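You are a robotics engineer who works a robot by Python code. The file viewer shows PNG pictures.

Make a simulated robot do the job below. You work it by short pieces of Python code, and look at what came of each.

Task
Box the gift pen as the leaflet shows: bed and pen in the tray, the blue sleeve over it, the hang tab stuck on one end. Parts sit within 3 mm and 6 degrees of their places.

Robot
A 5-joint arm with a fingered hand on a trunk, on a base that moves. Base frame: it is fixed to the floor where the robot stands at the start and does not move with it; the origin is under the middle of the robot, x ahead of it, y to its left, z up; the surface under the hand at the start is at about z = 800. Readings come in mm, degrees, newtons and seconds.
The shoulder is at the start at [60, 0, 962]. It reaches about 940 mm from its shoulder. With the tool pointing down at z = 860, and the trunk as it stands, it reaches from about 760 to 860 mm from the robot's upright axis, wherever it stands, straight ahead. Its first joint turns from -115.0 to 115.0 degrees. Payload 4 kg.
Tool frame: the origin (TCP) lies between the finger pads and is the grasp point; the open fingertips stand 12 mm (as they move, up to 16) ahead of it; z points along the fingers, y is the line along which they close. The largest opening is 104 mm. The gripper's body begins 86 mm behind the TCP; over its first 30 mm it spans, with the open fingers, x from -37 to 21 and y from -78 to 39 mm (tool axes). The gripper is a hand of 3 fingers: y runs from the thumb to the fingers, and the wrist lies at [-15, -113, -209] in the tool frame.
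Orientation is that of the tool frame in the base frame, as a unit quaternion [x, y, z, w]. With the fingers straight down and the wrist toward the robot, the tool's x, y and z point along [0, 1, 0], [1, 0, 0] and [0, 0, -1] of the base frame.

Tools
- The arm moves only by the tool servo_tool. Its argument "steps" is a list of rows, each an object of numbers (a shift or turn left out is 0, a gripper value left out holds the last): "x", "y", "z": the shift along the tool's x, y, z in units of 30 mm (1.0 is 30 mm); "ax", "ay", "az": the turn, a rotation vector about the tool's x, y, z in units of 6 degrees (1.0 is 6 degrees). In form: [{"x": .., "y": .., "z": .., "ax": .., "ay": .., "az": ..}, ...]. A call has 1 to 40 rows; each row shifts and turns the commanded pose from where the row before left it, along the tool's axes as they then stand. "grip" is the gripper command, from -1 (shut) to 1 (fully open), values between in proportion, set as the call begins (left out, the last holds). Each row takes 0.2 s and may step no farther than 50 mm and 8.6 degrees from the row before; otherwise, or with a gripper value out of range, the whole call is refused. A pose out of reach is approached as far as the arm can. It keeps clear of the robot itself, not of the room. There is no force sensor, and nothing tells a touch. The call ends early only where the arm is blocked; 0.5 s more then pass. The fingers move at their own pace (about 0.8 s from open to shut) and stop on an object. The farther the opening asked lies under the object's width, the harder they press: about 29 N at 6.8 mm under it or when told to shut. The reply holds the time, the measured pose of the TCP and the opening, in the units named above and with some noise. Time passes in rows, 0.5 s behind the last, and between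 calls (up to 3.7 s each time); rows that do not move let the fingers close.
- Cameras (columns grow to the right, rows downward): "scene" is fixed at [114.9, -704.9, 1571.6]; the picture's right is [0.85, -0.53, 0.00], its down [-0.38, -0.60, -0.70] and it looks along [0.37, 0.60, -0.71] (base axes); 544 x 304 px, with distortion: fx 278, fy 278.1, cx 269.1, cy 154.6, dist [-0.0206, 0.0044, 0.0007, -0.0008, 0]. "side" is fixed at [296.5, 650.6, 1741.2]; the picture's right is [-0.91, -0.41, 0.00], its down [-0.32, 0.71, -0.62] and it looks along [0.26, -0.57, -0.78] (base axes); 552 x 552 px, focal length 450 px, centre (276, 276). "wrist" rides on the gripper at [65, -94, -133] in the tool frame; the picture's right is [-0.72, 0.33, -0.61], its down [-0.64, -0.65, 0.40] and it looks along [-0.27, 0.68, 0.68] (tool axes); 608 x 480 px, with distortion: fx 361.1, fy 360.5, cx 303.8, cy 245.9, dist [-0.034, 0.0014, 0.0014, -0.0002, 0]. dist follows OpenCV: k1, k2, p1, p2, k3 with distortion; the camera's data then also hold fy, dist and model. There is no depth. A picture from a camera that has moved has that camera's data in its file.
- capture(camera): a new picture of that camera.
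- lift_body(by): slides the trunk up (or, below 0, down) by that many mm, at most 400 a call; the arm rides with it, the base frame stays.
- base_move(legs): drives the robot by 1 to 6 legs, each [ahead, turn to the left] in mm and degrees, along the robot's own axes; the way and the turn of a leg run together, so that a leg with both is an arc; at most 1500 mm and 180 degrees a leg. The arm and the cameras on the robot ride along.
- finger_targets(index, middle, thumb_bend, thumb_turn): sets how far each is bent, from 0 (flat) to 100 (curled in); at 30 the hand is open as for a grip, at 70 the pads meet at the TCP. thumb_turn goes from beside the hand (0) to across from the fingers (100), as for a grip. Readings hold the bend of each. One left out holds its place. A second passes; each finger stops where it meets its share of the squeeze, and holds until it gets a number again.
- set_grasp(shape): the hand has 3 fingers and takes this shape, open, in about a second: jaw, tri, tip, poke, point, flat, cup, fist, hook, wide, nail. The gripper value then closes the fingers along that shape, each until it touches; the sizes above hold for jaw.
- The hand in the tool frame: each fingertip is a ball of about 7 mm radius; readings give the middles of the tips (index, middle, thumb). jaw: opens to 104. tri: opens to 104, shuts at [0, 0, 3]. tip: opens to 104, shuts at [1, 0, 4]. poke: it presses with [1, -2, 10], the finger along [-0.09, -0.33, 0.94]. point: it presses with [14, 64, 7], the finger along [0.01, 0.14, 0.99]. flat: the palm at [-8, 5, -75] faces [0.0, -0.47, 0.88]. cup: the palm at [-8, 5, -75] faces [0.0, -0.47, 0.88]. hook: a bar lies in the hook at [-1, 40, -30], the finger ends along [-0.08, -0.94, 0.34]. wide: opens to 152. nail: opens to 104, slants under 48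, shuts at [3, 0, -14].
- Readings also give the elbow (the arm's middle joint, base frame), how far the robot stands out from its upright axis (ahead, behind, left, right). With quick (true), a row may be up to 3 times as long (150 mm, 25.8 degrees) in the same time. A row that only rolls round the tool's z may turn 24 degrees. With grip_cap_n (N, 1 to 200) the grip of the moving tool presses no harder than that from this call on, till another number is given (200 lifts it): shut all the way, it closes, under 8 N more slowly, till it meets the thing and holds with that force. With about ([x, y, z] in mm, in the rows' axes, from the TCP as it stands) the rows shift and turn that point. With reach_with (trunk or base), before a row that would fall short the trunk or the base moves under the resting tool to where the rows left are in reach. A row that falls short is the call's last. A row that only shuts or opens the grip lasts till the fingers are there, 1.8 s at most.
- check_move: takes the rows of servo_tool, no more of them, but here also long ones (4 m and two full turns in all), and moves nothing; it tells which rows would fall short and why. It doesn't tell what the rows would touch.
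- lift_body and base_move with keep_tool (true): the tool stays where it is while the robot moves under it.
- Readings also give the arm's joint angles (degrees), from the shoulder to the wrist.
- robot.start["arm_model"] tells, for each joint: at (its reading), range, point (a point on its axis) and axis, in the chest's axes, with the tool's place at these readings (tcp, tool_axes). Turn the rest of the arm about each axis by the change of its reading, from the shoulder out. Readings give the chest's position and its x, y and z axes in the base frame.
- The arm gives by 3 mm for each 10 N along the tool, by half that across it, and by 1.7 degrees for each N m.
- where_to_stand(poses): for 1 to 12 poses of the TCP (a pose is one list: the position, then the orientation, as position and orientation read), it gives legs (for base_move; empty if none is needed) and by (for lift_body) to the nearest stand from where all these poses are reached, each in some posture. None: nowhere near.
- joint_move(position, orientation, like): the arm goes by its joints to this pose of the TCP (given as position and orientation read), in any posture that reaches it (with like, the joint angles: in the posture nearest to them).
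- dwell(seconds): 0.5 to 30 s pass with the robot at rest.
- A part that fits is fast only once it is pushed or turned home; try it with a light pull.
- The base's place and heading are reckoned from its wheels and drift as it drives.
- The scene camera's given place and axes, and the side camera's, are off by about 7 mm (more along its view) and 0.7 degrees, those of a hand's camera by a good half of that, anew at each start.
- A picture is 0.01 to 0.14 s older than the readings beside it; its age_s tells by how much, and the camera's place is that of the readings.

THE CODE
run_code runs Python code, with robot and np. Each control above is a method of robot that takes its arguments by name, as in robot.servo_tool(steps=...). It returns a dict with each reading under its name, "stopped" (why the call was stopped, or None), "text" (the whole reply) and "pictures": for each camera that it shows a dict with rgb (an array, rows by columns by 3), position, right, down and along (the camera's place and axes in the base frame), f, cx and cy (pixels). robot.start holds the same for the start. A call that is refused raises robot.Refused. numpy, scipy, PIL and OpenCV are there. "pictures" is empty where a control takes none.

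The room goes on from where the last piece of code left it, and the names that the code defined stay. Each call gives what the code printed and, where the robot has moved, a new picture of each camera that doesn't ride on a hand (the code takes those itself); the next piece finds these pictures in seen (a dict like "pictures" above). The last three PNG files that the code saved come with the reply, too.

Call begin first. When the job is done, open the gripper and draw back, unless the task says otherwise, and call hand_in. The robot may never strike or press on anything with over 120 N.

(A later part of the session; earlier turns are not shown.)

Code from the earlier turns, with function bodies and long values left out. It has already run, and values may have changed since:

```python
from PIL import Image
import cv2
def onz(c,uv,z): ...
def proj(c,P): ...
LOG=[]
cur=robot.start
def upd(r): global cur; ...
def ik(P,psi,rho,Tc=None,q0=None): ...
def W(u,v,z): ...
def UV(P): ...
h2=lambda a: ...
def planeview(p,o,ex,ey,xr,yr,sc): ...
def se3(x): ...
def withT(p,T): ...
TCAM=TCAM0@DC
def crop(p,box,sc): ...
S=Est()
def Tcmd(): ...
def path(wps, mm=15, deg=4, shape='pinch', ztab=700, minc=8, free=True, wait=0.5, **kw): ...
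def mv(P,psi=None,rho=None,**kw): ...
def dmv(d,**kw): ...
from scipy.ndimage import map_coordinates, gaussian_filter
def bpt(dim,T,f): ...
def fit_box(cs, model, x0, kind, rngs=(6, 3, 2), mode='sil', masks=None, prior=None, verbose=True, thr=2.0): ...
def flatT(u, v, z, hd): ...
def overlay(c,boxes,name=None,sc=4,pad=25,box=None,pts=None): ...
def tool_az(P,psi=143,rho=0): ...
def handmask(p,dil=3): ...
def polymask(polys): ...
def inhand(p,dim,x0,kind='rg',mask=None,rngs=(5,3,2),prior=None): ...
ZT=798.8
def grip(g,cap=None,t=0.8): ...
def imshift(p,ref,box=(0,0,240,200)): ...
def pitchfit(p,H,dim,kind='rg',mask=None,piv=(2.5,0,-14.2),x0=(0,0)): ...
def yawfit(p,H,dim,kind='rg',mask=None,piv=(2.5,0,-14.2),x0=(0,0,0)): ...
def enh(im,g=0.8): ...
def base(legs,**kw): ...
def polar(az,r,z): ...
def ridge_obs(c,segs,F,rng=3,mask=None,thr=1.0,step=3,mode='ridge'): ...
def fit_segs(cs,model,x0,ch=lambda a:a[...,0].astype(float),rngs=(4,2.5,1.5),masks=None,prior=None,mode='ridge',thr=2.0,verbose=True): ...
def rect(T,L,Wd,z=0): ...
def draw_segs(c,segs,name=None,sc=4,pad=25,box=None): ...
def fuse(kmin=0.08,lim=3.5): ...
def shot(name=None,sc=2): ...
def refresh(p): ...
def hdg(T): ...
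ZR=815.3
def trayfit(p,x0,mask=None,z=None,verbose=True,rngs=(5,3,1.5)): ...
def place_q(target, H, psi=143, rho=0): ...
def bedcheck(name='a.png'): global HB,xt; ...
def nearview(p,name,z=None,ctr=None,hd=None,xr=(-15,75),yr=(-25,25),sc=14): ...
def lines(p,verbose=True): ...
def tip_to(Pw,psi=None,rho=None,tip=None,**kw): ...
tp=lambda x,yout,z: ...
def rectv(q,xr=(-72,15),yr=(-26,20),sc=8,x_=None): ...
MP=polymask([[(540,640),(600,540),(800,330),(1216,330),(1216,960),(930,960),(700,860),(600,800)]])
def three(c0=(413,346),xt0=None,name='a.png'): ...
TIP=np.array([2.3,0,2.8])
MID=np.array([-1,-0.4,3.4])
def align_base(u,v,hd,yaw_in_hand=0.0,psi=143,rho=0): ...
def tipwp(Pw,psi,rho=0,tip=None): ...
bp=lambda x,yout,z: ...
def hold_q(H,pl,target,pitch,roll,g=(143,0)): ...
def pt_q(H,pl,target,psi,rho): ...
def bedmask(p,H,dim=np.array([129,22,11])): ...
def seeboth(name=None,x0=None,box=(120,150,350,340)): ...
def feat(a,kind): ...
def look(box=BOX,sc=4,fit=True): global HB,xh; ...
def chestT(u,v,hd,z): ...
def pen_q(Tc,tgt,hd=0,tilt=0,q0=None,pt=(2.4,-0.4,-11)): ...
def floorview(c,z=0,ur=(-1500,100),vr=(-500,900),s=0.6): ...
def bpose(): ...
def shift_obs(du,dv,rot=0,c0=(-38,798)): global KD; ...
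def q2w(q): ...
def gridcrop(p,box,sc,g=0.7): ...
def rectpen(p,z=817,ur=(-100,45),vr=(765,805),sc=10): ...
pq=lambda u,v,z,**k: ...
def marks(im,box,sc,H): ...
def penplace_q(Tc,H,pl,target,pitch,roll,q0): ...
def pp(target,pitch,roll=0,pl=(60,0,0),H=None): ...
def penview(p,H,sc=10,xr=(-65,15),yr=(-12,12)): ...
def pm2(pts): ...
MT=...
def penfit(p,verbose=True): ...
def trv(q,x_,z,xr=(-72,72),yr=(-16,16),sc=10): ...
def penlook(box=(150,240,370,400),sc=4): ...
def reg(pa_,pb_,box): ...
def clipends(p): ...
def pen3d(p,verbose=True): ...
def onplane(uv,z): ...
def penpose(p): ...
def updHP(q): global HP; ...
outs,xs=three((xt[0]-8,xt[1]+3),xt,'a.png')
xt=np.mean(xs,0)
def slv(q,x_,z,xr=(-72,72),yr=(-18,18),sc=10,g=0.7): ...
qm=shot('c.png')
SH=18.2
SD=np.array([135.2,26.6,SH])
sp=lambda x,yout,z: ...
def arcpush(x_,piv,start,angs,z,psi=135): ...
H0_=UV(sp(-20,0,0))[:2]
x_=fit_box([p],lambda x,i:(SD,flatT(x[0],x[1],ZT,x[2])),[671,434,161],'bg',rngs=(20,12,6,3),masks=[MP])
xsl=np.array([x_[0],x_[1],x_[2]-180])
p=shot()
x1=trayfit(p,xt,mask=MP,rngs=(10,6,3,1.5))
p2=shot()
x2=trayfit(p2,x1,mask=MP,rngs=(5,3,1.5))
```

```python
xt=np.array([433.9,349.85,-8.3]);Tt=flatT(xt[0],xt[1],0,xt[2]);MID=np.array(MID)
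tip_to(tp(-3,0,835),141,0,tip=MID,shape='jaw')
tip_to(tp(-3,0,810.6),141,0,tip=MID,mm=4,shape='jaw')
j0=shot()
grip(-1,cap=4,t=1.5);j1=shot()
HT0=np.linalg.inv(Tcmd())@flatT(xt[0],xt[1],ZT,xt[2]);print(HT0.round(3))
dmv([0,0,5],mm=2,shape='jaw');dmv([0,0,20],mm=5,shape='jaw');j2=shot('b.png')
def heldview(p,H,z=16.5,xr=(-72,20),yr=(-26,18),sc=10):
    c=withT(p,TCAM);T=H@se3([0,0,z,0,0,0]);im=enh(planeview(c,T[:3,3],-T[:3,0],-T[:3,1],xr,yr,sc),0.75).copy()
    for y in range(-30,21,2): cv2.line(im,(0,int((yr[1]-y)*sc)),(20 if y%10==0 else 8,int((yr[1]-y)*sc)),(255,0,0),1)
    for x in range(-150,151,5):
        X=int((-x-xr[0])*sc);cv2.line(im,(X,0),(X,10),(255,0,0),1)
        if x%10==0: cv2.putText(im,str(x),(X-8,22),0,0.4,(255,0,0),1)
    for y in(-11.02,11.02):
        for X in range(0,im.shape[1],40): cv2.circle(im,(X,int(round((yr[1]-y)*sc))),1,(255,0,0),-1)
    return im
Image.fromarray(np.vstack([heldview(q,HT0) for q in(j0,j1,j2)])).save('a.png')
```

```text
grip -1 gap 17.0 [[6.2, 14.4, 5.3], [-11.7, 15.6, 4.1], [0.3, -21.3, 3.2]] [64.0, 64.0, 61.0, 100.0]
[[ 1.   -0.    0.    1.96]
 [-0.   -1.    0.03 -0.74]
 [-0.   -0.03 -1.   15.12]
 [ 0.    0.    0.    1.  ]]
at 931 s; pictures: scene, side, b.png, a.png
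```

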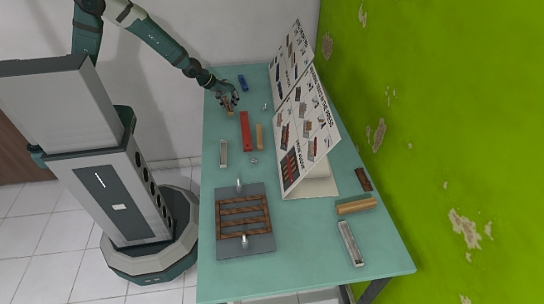

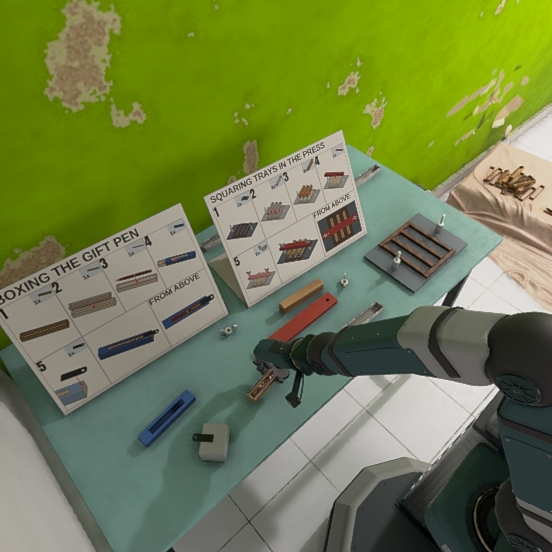

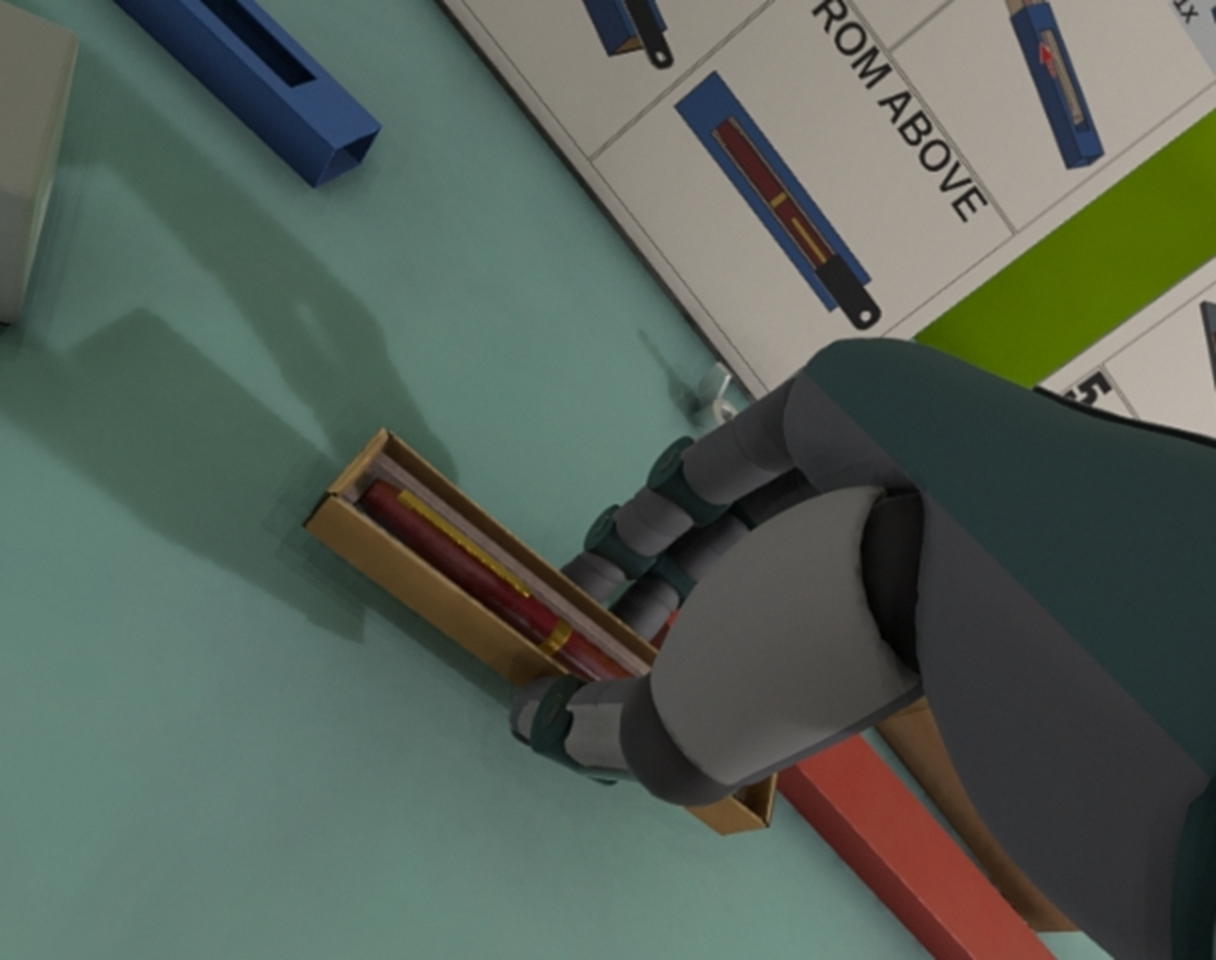

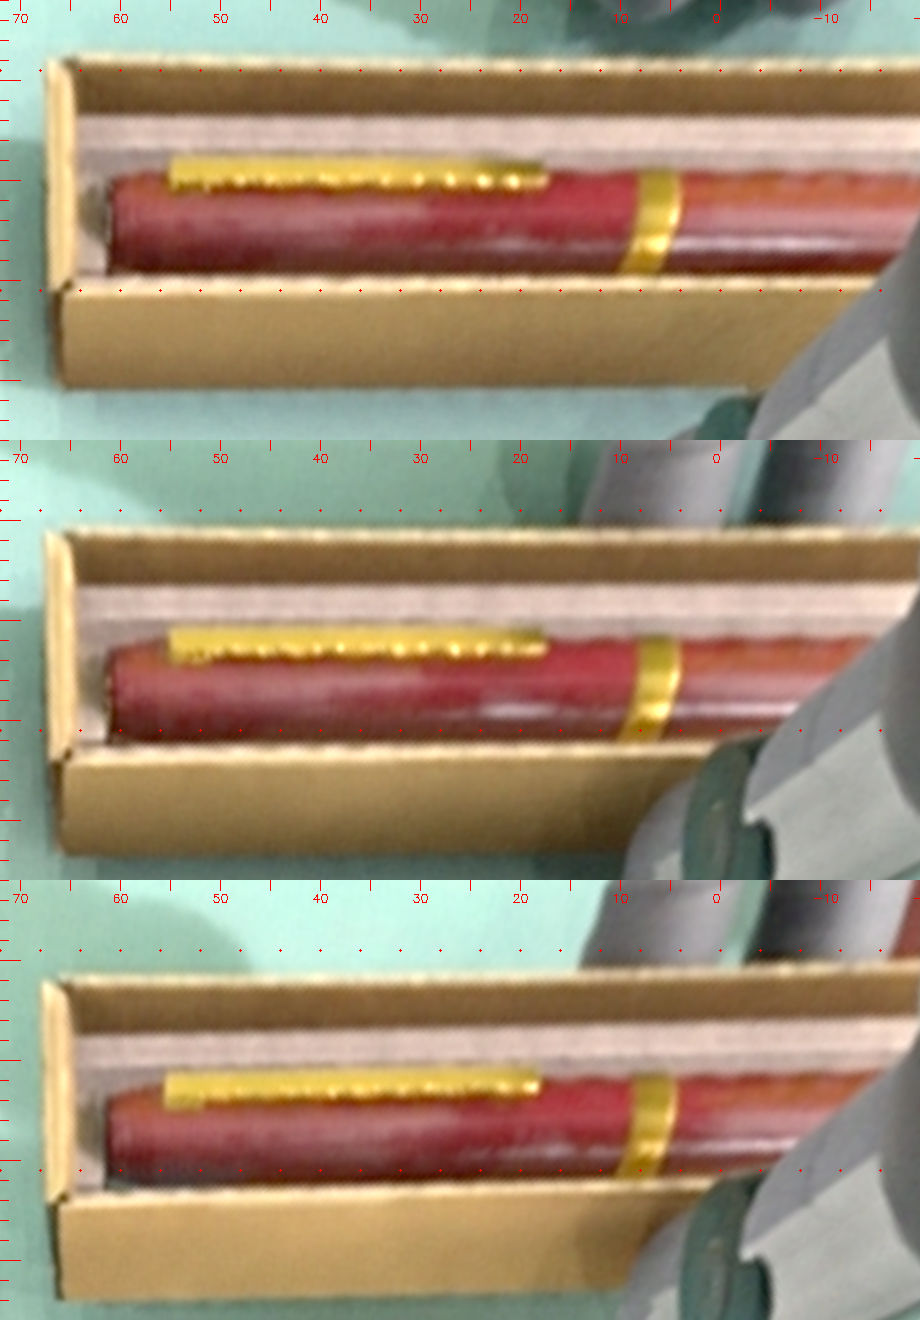

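```python
dmv([0,0,15],mm=5,shape='jaw')
mv(S.P,131,0,deg=2,shape='jaw');upd(robot.dwell(seconds=0.7));j3=shot()
mv(S.P,141,0,deg=1.5,shape='jaw');upd(robot.dwell(seconds=0.7));j4=shot()
Image.fromarray(np.vstack([heldview(q,HT0) for q in(j2,j3,j4)])).save('a.png');print(cur['finger_gap'])
```

```text
17.0
at 938 s; pictures: scene, side, a.png
```

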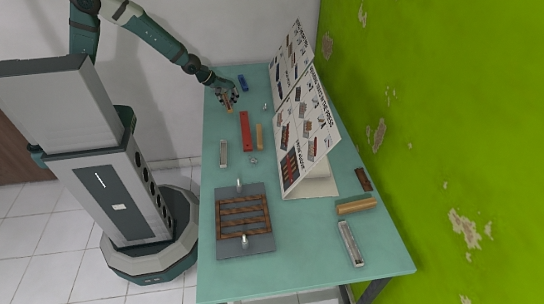

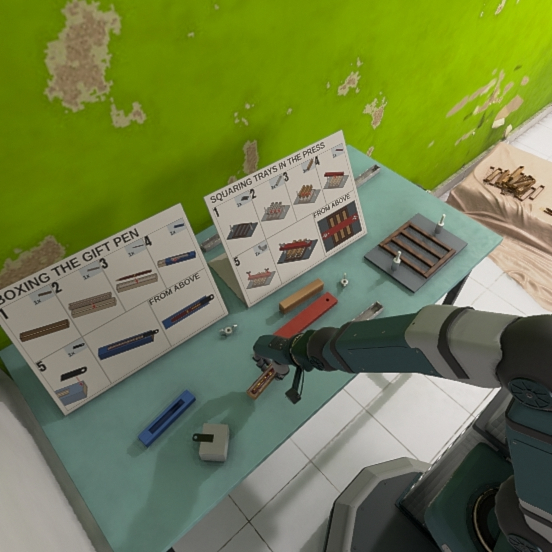

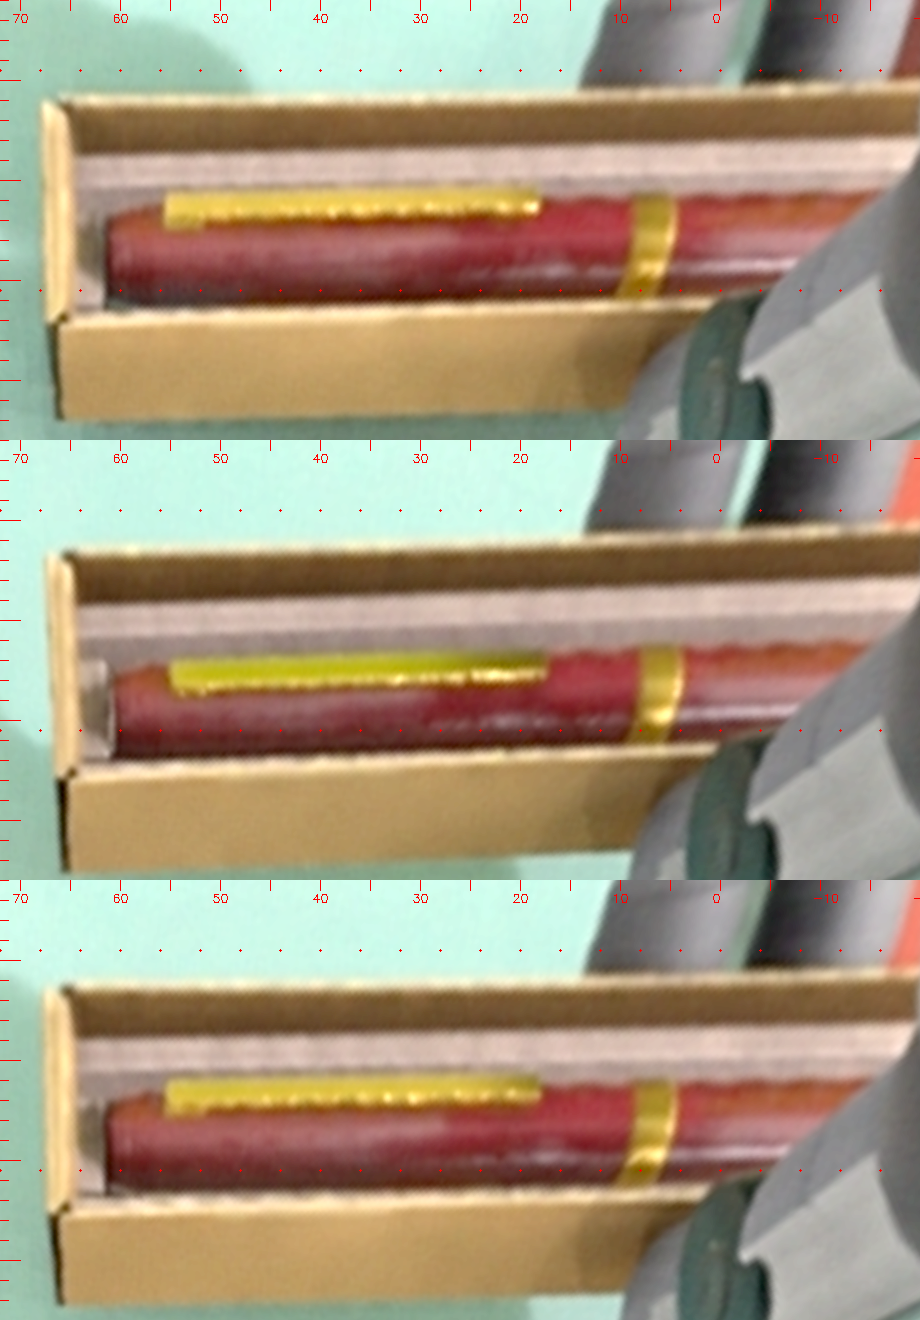

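```python
tip_to(tp(-3,0,816),141,0,tip=MID,mm=6,shape='jaw')
tip_to(tp(-3,0,810.7),141,0,tip=MID,mm=1.5,shape='jaw',free=False)
grip(-0.15,t=1.0);dmv([0,0,45],mm=8,shape='jaw')
upd(robot.set_grasp(shape='poke'))
def topshot():
    mv(W(xt[0]-5,xt[1]+38,862),157,0,shape='poke',mm=15);q=shot();x_=trayfit(q,xt,mask=MP,rngs=(6,3,1.5));return q,x_
def clipangle(q,x_,R=5.6):
    T=flatT(x_[0],x_[1],ZR-7.9,x_[2]);sc=20;im=planeview(q,T[:3,3],-T[:3,0],-T[:3,1],(-70,20),(-12,12),sc).astype(float)
    ys=12-np.arange(im.shape[0])/sc;xs_=70-np.arange(im.shape[1])/sc
    Yl=np.clip((np.minimum(im[...,0],im[...,1])-im[...,2]),0,None)
    def cen(x0,x1):
        f=Yl[:,(xs_>x0)&(xs_<x1)].mean(1);m=np.abs(ys)<7.5;f=f*m;lo=np.percentile(f[m],10);hi=np.percentile(f[m],92);w=np.clip((f-lo)/(hi-lo)-0.25,0,0.5)/0.5
        return w@ys/w.sum(),w.sum()/sc
    # band position along x
    fb=Yl[np.abs(ys)<3].mean(0)*((xs_>-2)&(xs_<13));xb_=xs_[np.argmax(gaussian_filter(fb,15))]
    yb,wb=cen(xb_-1,xb_+1);c1,w1=cen(xb_+13,xb_+22);c2,w2=cen(xb_+36,xb_+45)
    yc=c1+(c1-c2)*17.5/23
    cl=np.linalg.inv(T)@np.r_[q['position'],1];al=np.arctan2(cl[1]+yb,cl[2])
    phi=np.degrees(np.arcsin((yc-yb)*np.cos(al)/R)-al)
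    print('band x %.1f y %.2f w %.1f clip y %.2f w %.1f view %.1f -> roll %.1f'%(xb_,yb,wb,yc,w1,np.degrees(al),phi));return phi
for q,x_ in zip(outs,xs): clipangle(q,x_)
q,x_=topshot();xt=x_.copy();clipangle(q,x_);Image.fromarray(trv(q,x_,ZR-7.9)).save('a.png')
```

```text
grip -0.15 gap 43.4 [[6.5, 28.5, 3.4], [-11.2, 29.1, 4.3], [0.6, -31.2, 2.8]] [53.0, 53.0, 54.0, 100.0]
band x 2.9 y 0.97 w 8.0 clip y 3.07 w 3.2 view 10.7 -> roll 11.0
band x 3.5 y 0.52 w 8.0 clip y 1.39 w 3.3 view -6.0 -> roll 15.0
band x 4.1 y 1.36 w 8.3 clip y 2.61 w 4.2 view 32.2 -> roll -21.3
segs [435.25 347.75  -9.96] n 103 med 0.22
band x 3.4 y 0.46 w 7.5 clip y 2.40 w 3.3 view 5.0 -> roll 15.3
at 950 s; pictures: scene, side, a.png
```

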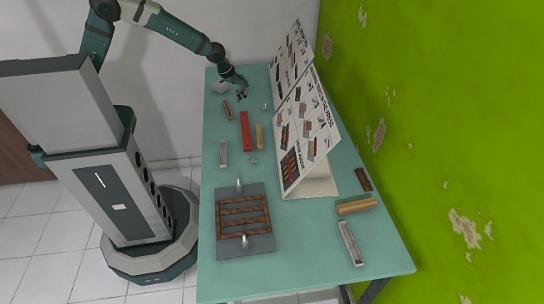

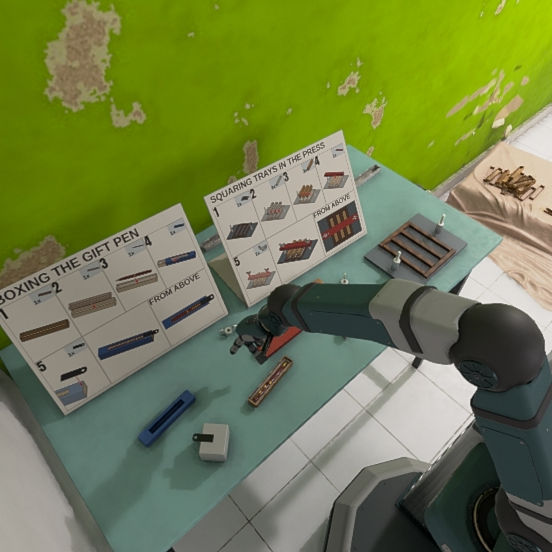

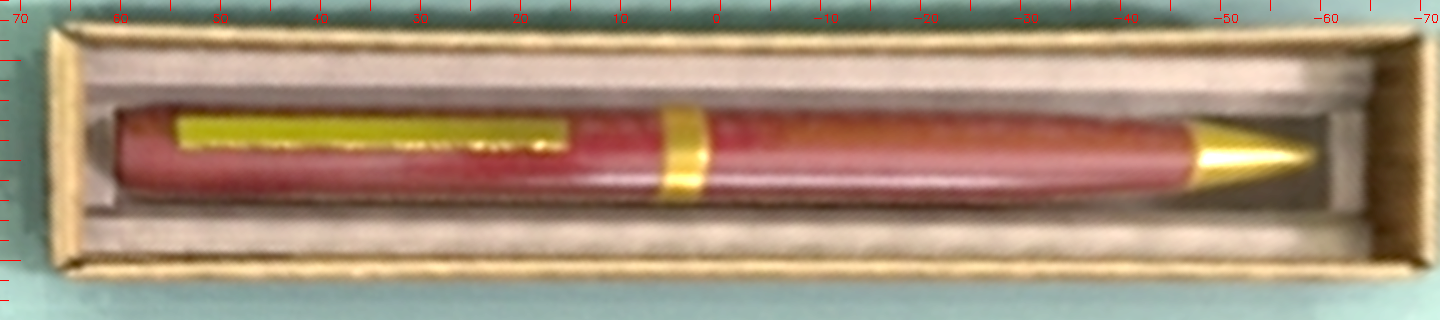

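```python
Tt=flatT(xt[0],xt[1],0,xt[2])
for ps in(112,116,120): print(ps,ik(tp(-12,0,819),ps,0,S.Tc))
```

```text
112 (array([ 84.08,  28.19, 141.18, -57.37,   0.  ]), np.True_)
116 (array([ 84.08,  25.95, 140.02, -49.97,   0.  ]), np.True_)
120 (array([ 84.08,  24.12, 138.53, -42.64,   0.  ]), np.True_)
at 950 s; pictures: none, as the robot has not moved
```

```python
def swipe(z,y0=3.0,y1=-1.6,psi=114,x=-12,z1=None):
    global Tt,xt
    Tt=flatT(xt[0],xt[1],0,xt[2]);z1=z if z1 is None else z1
    mv(W(xt[0]-10,xt[1]+10,860),135,0,shape='poke',wait=0)
    tip_to(tp(x,y0,832),psi,0,shape='poke',deg=4)
    path([tipwp(tp(x,y0,z),psi,0,TIP)],mm=2.5,shape='poke',free=False)
    path([tipwp(tp(x,y1,z1),psi,0,TIP)],mm=0.8,shape='poke',free=False);s_=shot()
    path([tipwp(tp(x,y1,z+5),psi,0,TIP),tipwp(tp(x,y1,850),psi+8,0,TIP)],mm=3,shape='poke',wait=0)
    q,x_=topshot();ph=clipangle(q,x_);d=x_-xt;xt=x_.copy();print('z',z,'tray moved',d.round(2));return ph,d,q,s_
for z in(820.2,819.6,819.0):
    ph,d,q,s_=swipe(z)
    if ph<11 or np.abs(d[:2]).max()>1.2: break
Image.fromarray(trv(q,xt,ZR-7.9)).save('a.png');Image.fromarray(enh(crop(s_,(130,180,400,400),4))).save('b.png')
```

```text
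segs [435.44 348.46 -10.04] n 86 med 0.18
band x 3.0 y 0.41 w 7.2 clip y 2.53 w 3.3 view 5.7 -> roll 16.5
z 820.2 tray moved [ 0.2   0.72 -0.08]
segs [433.15 348.32  -9.91] n 98 med 0.18
band x 4.2 y 0.39 w 7.2 clip y 2.42 w 3.3 view 5.4 -> roll 15.8
z 819.6 tray moved [-2.29 -0.14  0.13]
at 977 s; pictures: scene, side, a.png, b.png
```

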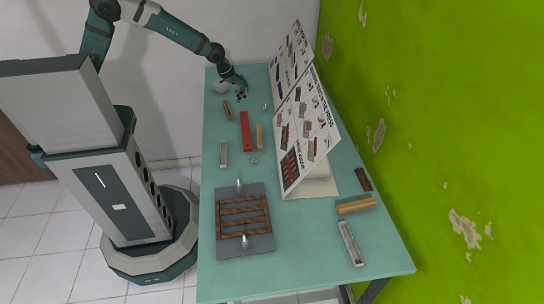

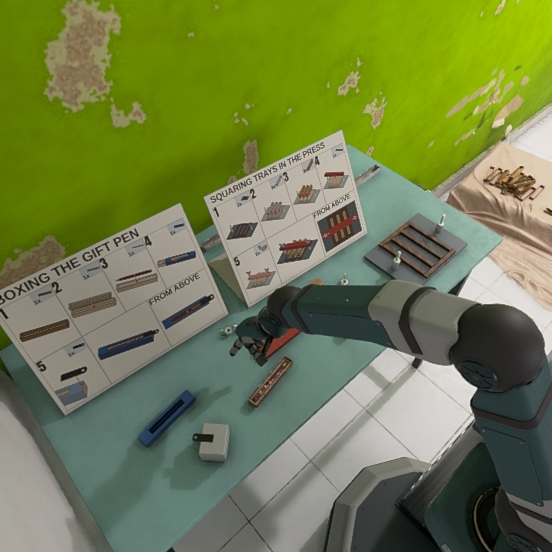

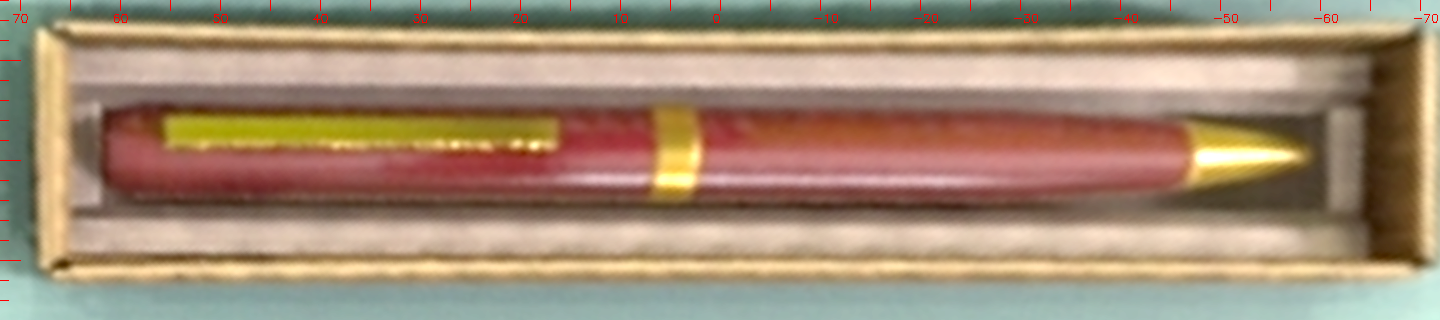

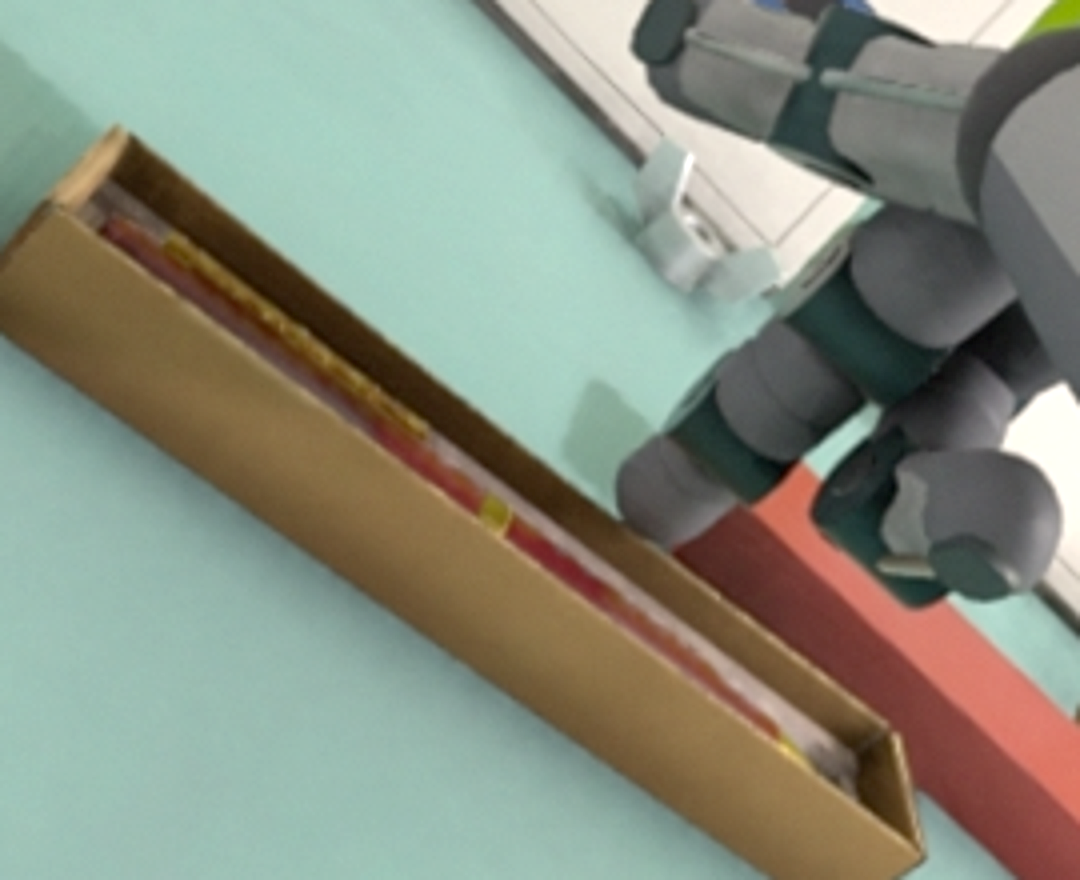

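```python
print(cur['shape'],cur['bend'],cur['fingertips'],cur['finger_gap'])
for l in LOG[-200:]:
    if l.get('shape')!=globals().get('_ls') or l.get('bend')!=globals().get('_lb'):
        print(l['t'],l['shape'],l['bend'],l['fingertips'],l['finger_gap']);_ls=l.get('shape');_lb=l.get('bend')
p=shot('a.png')
```

```text
poke [60.0, 93.0, 0.0, 8.0] [[-0.3, 13.2, 5.9], [-9.2, -3.7, -47.2], [36.0, 39.0, -30.1]] 0.0
712.1 nail [71.0, 93.0, 50.0, 100.0] [[2.5, 19.6, -13.8], [-8.5, -4.2, -47.2], [1.9, -21.1, -14.9]] 25.8
718.9 tip [32.0, 93.0, 33.0, 99.0] [[1.0, 56.5, 2.2], [-8.5, -4.2, -47.2], [0.8, -57.9, 1.8]] 92.9
721.8 tip [68.0, 93.0, 66.0, 100.0] [[1.2, 9.9, 4.1], [-8.5, -4.2, -47.2], [0.5, -12.1, 3.1]] 10.3
722.6 tip [67.0, 93.0, 66.0, 100.0] [[1.5, 11.5, 4.7], [-8.5, -4.2, -47.2], [-0.2, -12.6, 2.9]] 11.1
723.3 tip [61.0, 93.0, 61.0, 100.0] [[0.3, 17.9, 3.5], [-8.5, -4.2, -47.2], [-0.8, -20.2, 3.6]] 24.7
724.1 tip [61.0, 93.0, 60.0, 100.0] [[0.3, 17.9, 3.5], [-8.5, -4.2, -47.2], [-0.8, -20.2, 3.6]] 25.1
732.2 tip [68.0, 96.0, 67.0, 100.0] [[0.8, 9.0, 4.1], [-9.3, -3.3, -52.4], [-0.2, -12.7, 2.8]] 7.3
733.4 tip [68.0, 98.0, 67.0, 100.0] [[0.8, 9.0, 4.1], [-9.4, -1.8, -55.2], [0.4, -11.3, 3.2]] 5.7
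788.1 tip [68.0, 98.0, 69.0, 100.0] [[0.8, 9.0, 4.1], [-9.4, -1.8, -55.2], [0.9, -11.9, 3.2]] 3.7
791.3 tip [68.0, 98.0, 67.0, 100.0] [[0.8, 9.0, 4.1], [-9.4, -1.8, -55.2], [0.9, -11.9, 3.2]] 6.0
810.0 tip [67.0, 98.0, 68.0, 100.0] [[0.8, 9.0, 4.1], [-9.4, -1.8, -55.2], [0.3, -9.6, 3.0]] 4.4
814.3 tip [68.0, 98.0, 68.0, 100.0] [[0.8, 9.0, 4.1], [-9.4, -1.8, -55.2], [0.3, -9.6, 3.0]] 4.5
830.4 tip [59.0, 94.0, 60.0, 100.0] [[-0.2, 19.7, 3.7], [-9.6, -5.0, -49.4], [0.7, -21.1, 2.6]] 25.6
831.9 tip [59.0, 93.0, 60.0, 100.0] [[-0.2, 19.7, 3.7], [-8.4, -4.1, -47.1], [0.7, -21.1, 2.6]] 25.6
847.8 poke [67.0, 90.0, 100.0, 95.0] [[1.9, 6.1, 4.5], [-9.3, -2.4, -42.2], [10.0, 1.1, -39.7]] 0.0
848.7 poke [71.0, 93.0, 100.0, 100.0] [[3.4, 1.3, 3.0], [-8.6, -4.0, -46.6], [6.1, -2.7, -41.1]] 0.0
918.8 jaw [33.0, 34.0, 34.0, 98.0] [[6.1, 52.3, 4.3], [-10.6, 53.4, 4.4], [-0.1, -57.3, 2.2]] 95.0
920.6 jaw [53.0, 53.0, 53.0, 100.0] [[5.9, 29.6, 4.2], [-10.4, 30.2, 4.3], [0.2, -29.5, 3.4]] 44.3
926.3 jaw [64.0, 64.0, 61.0, 100.0] [[6.2, 14.4, 5.3], [-11.7, 15.6, 4.1], [0.3, -21.3, 3.2]] 17.2
928.9 jaw [63.0, 64.0, 61.0, 100.0] [[6.2, 14.4, 5.3], [-11.7, 15.6, 4.1], [1.6, -20.4, 3.2]] 17.7
932.0 jaw [64.0, 64.0, 61.0, 100.0] [[6.2, 14.4, 5.3], [-11.7, 15.6, 4.1], [0.2, -20.6, 2.4]] 17.0
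934.9 jaw [64.0, 63.0, 61.0, 100.0] [[6.2, 14.4, 5.3], [-10.8, 16.0, 4.5], [0.2, -20.6, 2.4]] 17.1
937.3 jaw [64.0, 64.0, 61.0, 100.0] [[6.0, 14.7, 4.2], [-10.5, 15.0, 4.2], [0.9, -20.7, 3.6]] 17.0
943.2 jaw [53.0, 53.0, 54.0, 100.0] [[6.5, 28.5, 3.4], [-11.2, 29.1, 4.3], [0.6, -31.2, 2.8]] 43.4
947.8 poke [63.0, 90.0, 0.0, 7.0] [[1.0, 11.6, 5.9], [-10.0, -3.0, -42.6], [35.8, 40.0, -31.3]] 0.0
949.3 poke [62.0, 93.0, 0.0, 8.0] [[-0.3, 11.3, 6.4], [-9.2, -3.7, -47.2], [36.5, 40.4, -29.7]] 0.0
949.8 poke [63.0, 93.0, 0.0, 8.0] [[-0.3, 11.3, 6.4], [-9.2, -3.7, -47.2], [36.5, 40.4, -29.7]] 0.0
955.3 poke [63.0, 93.0, 0.0, 9.0] [[-0.3, 10.5, 6.4], [-9.2, -3.7, -47.2], [34.8, 39.2, -30.1]] 0.0
958.0 poke [63.0, 93.0, 0.0, 8.0] [[-0.3, 10.5, 6.4], [-9.2, -3.7, -47.2], [35.6, 39.8, -30.7]] 0.0
960.7 poke [63.0, 93.0, 0.0, 9.0] [[0.7, 11.1, 4.7], [-9.2, -3.7, -47.2], [35.4, 39.2, -30.0]] 0.0
963.0 poke [64.0, 93.0, 0.0, 8.0] [[0.7, 11.1, 4.7], [-9.2, -3.7, -47.2], [35.4, 39.7, -29.8]] 0.0
965.2 poke [64.0, 93.0, 0.0, 9.0] [[0.7, 11.4, 5.1], [-9.2, -3.7, -47.2], [34.7, 38.2, -29.5]] 0.0
966.9 poke [60.0, 93.0, 0.0, 8.0] [[-0.3, 13.2, 5.9], [-9.2, -3.7, -47.2], [36.0, 39.0, -30.1]] 0.0
967.4 poke [60.0, 93.0, 0.0, 9.0] [[-0.3, 13.2, 5.9], [-9.2, -3.7, -47.2], [36.0, 39.0, -30.1]] 0.0
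968.9 poke [60.0, 93.0, 0.0, 8.0] [[-0.3, 13.2, 5.9], [-9.2, -3.7, -47.2], [36.0, 39.0, -30.1]] 0.0
974.4 poke [60.0, 93.0, 0.0, 9.0] [[-0.3, 13.2, 5.9], [-9.2, -3.7, -47.2], [36.0, 39.0, -30.1]] 0.0
976.6 poke [60.0, 93.0, 0.0, 8.0] [[-0.3, 13.2, 5.9], [-9.2, -3.7, -47.2], [36.0, 39.0, -30.1]] 0.0
at 977 s; pictures: a.png
```

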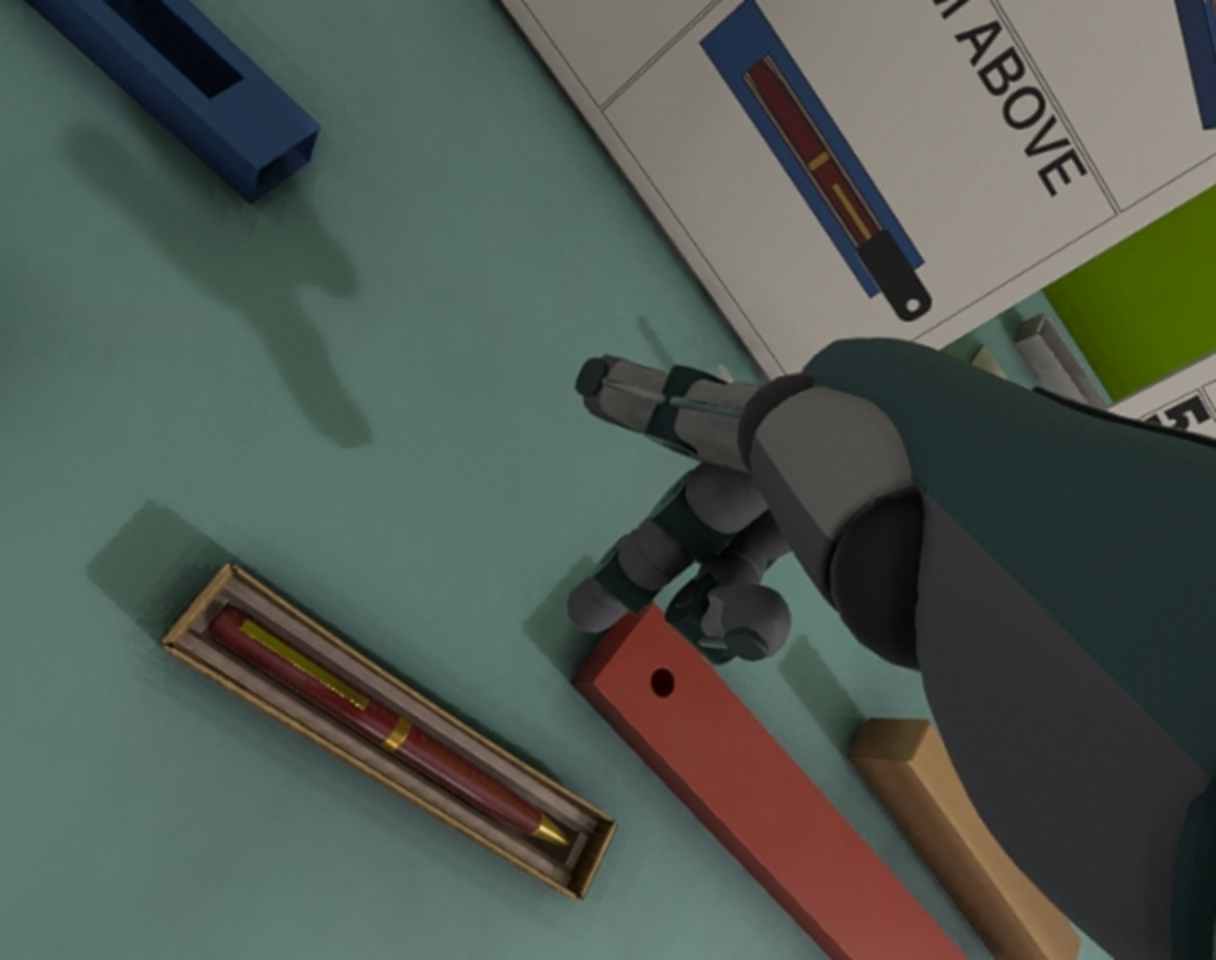

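```python
upd(robot.finger_targets(index=70,middle=100,thumb_bend=0,thumb_turn=0));upd(robot.dwell(seconds=1));print(cur['bend'],cur['fingertips'])
p=shot();cT=withT(p,TCAM)
im=gridcrop(p,(240,220,420,380),5,0.6)
for pl,col in((cur['fingertips'][0],(255,0,0)),):
    u=proj(cT,[pl])[0];rr_=7*361/np.linalg.norm(np.array(pl)-cT['position']);cv2.circle(im,(int((u[0]+.5-240)*5),int((u[1]+.5-220)*5)),int(rr_*5),col,1)
Image.fromarray(im).save('a.png')
```

```text
[66.0, 99.0, 14.0, 14.0] [[5.7, 6.4, 3.5], [-9.8, -6.3, -56.2], [75.3, 26.2, -40.2]]
at 979 s; pictures: scene, side, a.png
```

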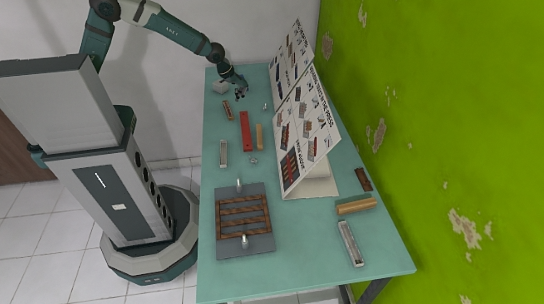

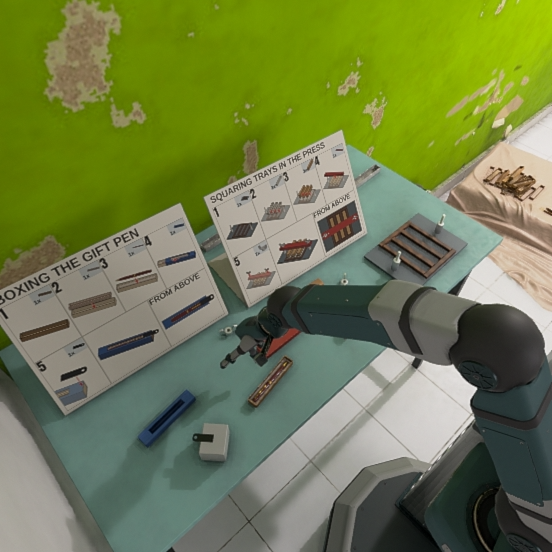

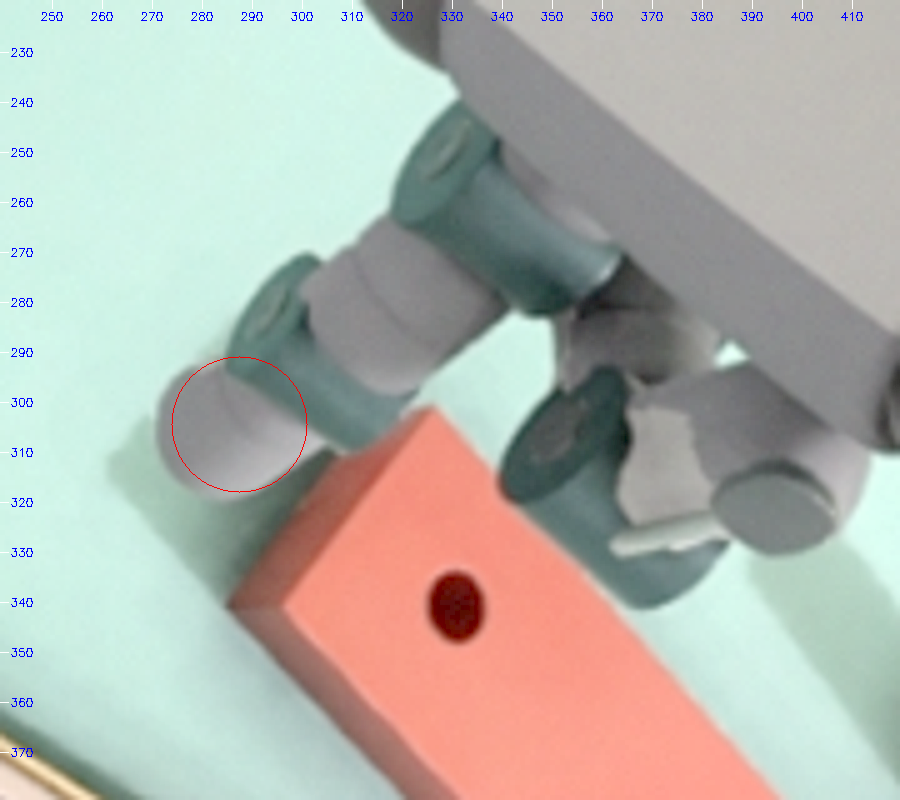

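```python
TIP_poke=np.array(TIP).copy();TIP=np.array([6.4,6.3,4.1])
MP_poke=MP.copy();MP=pm2([(520,560),(600,470),(640,380),(450,250),(450,100),(1216,300),(1216,960),(1000,960),(880,700),(700,700),(540,660)])
res_=[]
for z in(820.3,819.7,819.1,818.5):
    ph,d,q,s_=swipe(z);res_.append(s_);print(cur['fingertips'][0])
    if ph<11 or abs(d[1])>1.2: break
Image.fromarray(trv(q,xt,ZR-7.9)).save('a.png');Image.fromarray(np.hstack([enh(crop(s_,(150,200,350,360),4)) for s_ in res_[-2:]])).save('b.png')
```

```text
segs [433.51 347.47  -9.22] n 83 med 0.14
band x 4.0 y 0.49 w 7.4 clip y 2.48 w 3.3 view 5.4 -> roll 15.3
z 820.3 tray moved [ 0.36 -0.86  0.7 ]
[6.1, 7.5, 4.3]
segs [433.63 347.8   -9.2 ] n 93 med 0.24
band x 4.2 y 0.35 w 7.3 clip y 2.40 w 3.3 view 5.8 -> roll 15.6
z 819.7 tray moved [0.12 0.34 0.02]
[5.6, 6.8, 3.3]
segs [434.29 347.17  -7.93] n 81 med 0.21
band x 2.8 y -3.13 w 7.5 clip y -0.98 w 3.3 view 4.9 -> roll 17.6
z 819.1 tray moved [ 0.66 -0.64  1.27]
[6.1, 6.8, 3.7]
segs [434.51 347.63  -8.17] n 67 med 0.12
band x 3.0 y -3.48 w 7.2 clip y -1.04 w 3.5 view 5.0 -> roll 20.7
z 818.5 tray moved [ 0.22  0.46 -0.24]
[6.8, 13.0, 5.6]
at 1036 s; pictures: scene, side, a.png, b.png
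```

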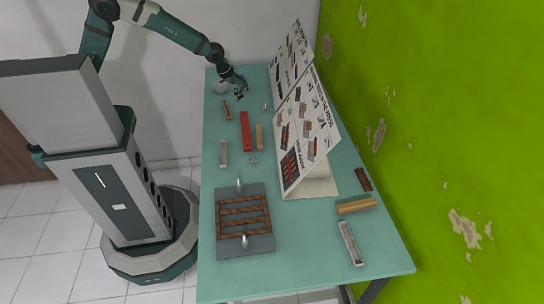

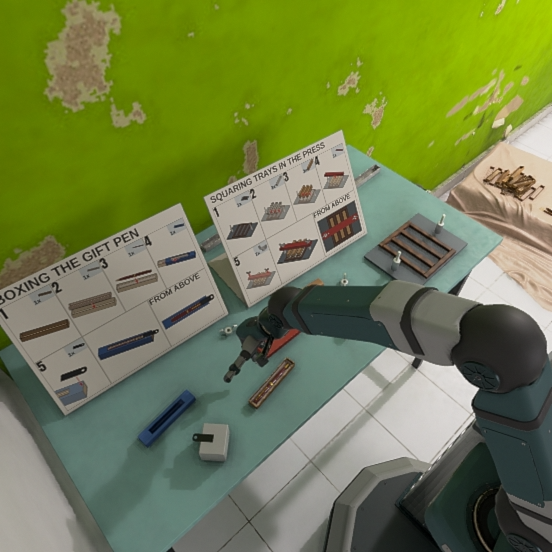

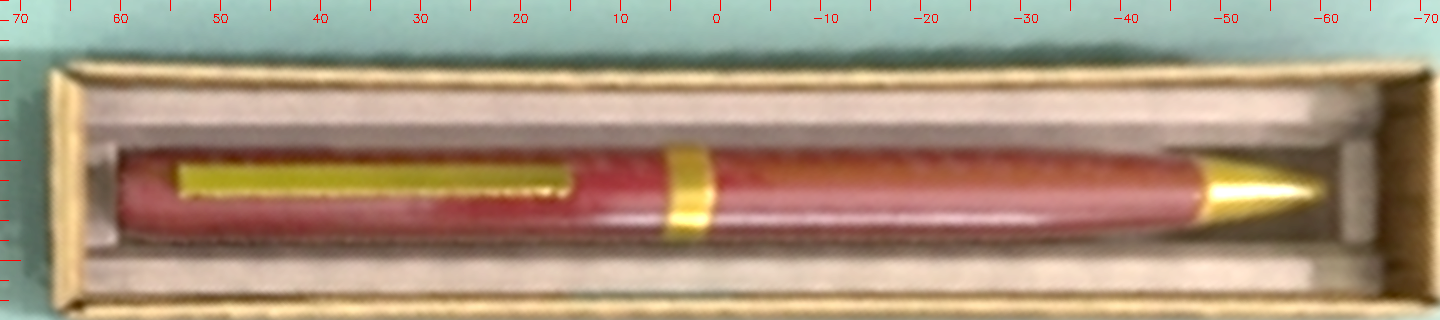

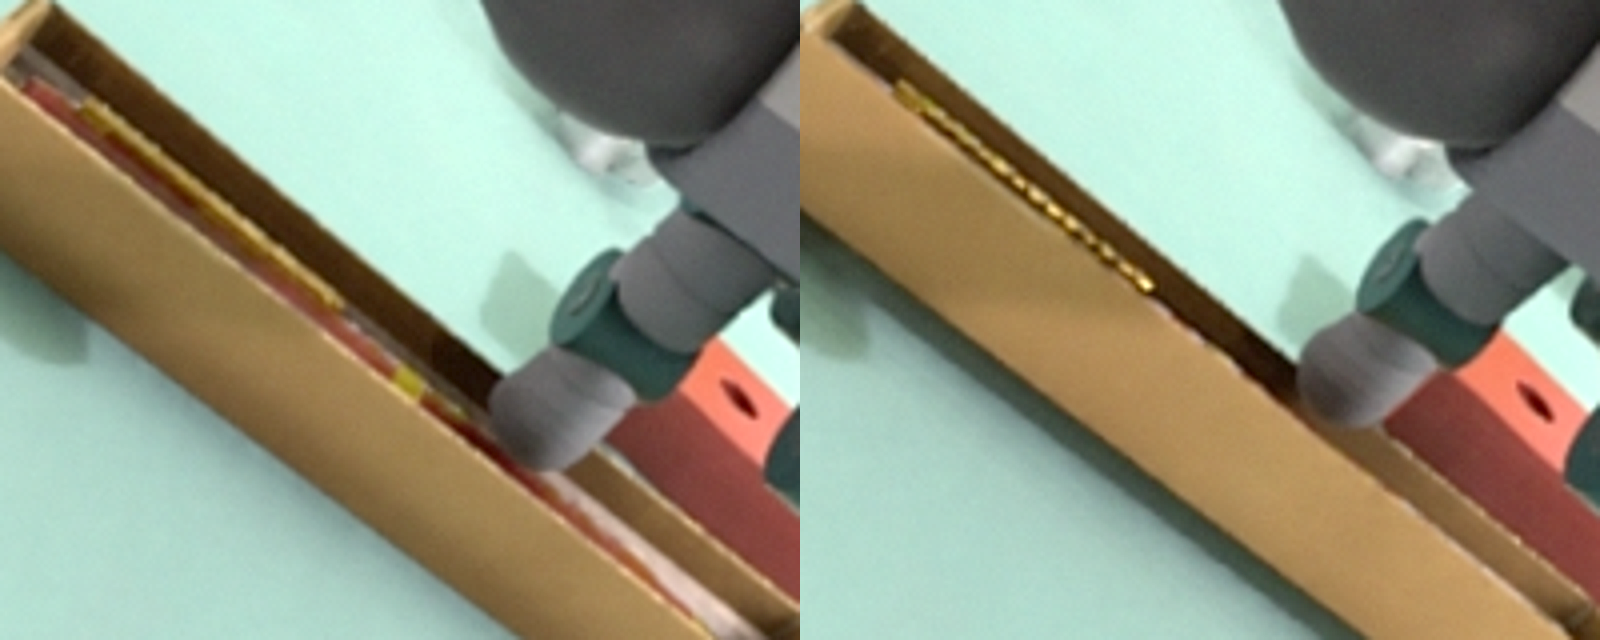

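```python
def trayfit2(q,x0,mask=None,span=6):
    # coarse search over sideways shift and heading first, so that a moved tray is not missed
    mask=MP if mask is None else mask;F=q['rgb'].astype(float);F=gaussian_filter(F[...,0]-F[...,2],0.8);best=None
    for dy in np.arange(-span,span+.1,0.5):
        for dh in np.arange(-4,4.1,0.5):
            T=flatT(x0[0],x0[1],ZR,x0[2]+dh)@se3([0,-dy,0,0,0,0]);xs_=np.linspace(-60,60,25)
            P=np.array([(T@[x,y,0,1])[:3] for x in xs_ for y in(-11.02,11.02)]);uv=proj(q,P)
            ok=(uv[:,0]>1)&(uv[:,0]<606)&(uv[:,1]>1)&(uv[:,1]<478);uv=uv[ok];uv=uv[~mask[uv[:,1].astype(int),uv[:,0].astype(int)]]
            s=map_coordinates(F,[uv[:,1],uv[:,0]],order=1).mean()
            if best is None or s>best[0]: best=(s,np.r_[UV(T[:3,3])[:2],x0[2]+dh])
    return trayfit(q,best[1],mask=mask,rngs=(4,2.5,1.5))
def clipangle(q,x_,R=5.6,z=None,ret=False):
    T=flatT(x_[0],x_[1],ZR-7.9 if z is None else z,x_[2]);sc=20;im=planeview(q,T[:3,3],-T[:3,0],-T[:3,1],(-70,66),(-12,12),sc).astype(float)
    ys=12-np.arange(im.shape[0])/sc;xs_=70-np.arange(im.shape[1])/sc
    Yl=im[...,1]-im[...,2]
    def cen(x0,x1):
        f=Yl[:,(xs_>x0)&(xs_<x1)].mean(1);m=np.abs(ys)<6.5;lo=np.percentile(f[m],15);hi=np.percentile(f[m],90);w=np.clip((f-lo)/(hi-lo)-0.35,0,0.3)/0.3*m
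        return w@ys/w.sum(),w.sum()/sc
    fb=Yl[np.abs(ys)<3].mean(0)*((xs_>-2)&(xs_<11));xb_=xs_[np.argmax(gaussian_filter(fb,15))]
    yb,wb=cen(xb_-1,xb_+1);c1,w1=cen(xb_+14,xb_+22);c2,w2=cen(xb_+38,xb_+46)
    # pen body edges beside the clip and along the barrel
    Rg=np.log((im[...,0]+5)/(im[...,1]+5))
    def body(x0,x1):
        f=Rg[:,(xs_>x0)&(xs_<x1)].mean(1);m=np.abs(ys)<8;lo=np.percentile(f[m],15);hi=np.percentile(f[m],85);k=np.where(m&(f>(lo+hi)/2))[0];return (ys[k[0]]+ys[k[-1]])/2,ys[k[0]]-ys[k[-1]]
    b1,bw=body(xb_+4,xb_+10);b2,_=body(xb_-28,xb_-18)
    sl=(c2-c1)/24*0.5+(b1-b2)/30*0.5;yc=c1-sl*11
    cl=np.linalg.inv(T)@np.r_[q['position'],1];al=np.arctan2(cl[1]+b1,cl[2])
    f=lambda y:np.degrees(np.arcsin(np.clip((yc-y)*np.cos(al)/R,-1,1))-al)
    print('pen y %.2f (band %.2f) w %.1f | clip y %.2f w %.1f | view %.1f -> roll %.1f (by band %.1f)'%(b1,yb,bw,yc,w1,np.degrees(al),f(b1),f(yb+sl*7)));return f(b1)
for q_,x_ in list(zip(outs,xs))[:2]: clipangle(q_,x_)
xt=trayfit2(q,xt);clipangle(q,xt)
def topshot():
    global xt
    mv(W(xt[0]-5,xt[1]+38,866),159,0,shape='poke',mm=15);q=shot();x_=trayfit2(q,xt);print('moved',(x_-xt).round(2));xt=x_;return q,clipangle(q,x_)
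dmv([0,0,25],shape='poke');upd(robot.set_grasp(shape='flat'));upd(robot.set_grasp(shape='tip'));grip(-0.72,cap=3)
TIP=TIP_poke.copy();MP=MP_poke|MT
q,ph=topshot();Image.fromarray(trv(q,xt,ZR-7.9)).save('a.png')
```

```text
pen y 0.88 (band 0.99) w 8.6 | clip y 3.17 w 3.2 | view 10.7 -> roll 13.0 (by band 10.8)
pen y 0.60 (band 0.51) w 8.9 | clip y 1.40 w 3.3 | view -6.0 -> roll 14.2 (by band 14.0)
segs [433.9  343.81  -8.4 ] n 87 med 0.19
pen y 0.75 (band 0.41) w 8.2 | clip y 1.93 w 3.2 | view 5.1 -> roll 7.0 (by band 10.3)
grip -0.72 gap 12.9 [[1.5, 13.4, 3.8], [-9.3, -5.0, -46.9], [0.6, -14.5, 3.0]] [64.0, 93.0, 64.0, 100.0]
segs [433.6  343.8   -8.48] n 97 med 0.21
moved [-0.29 -0.01 -0.07]
pen y 0.77 (band 0.33) w 8.4 | clip y 1.90 w 3.2 | view 4.4 -> roll 7.1 (by band 11.2)
at 1044 s; pictures: scene, side, a.png
```

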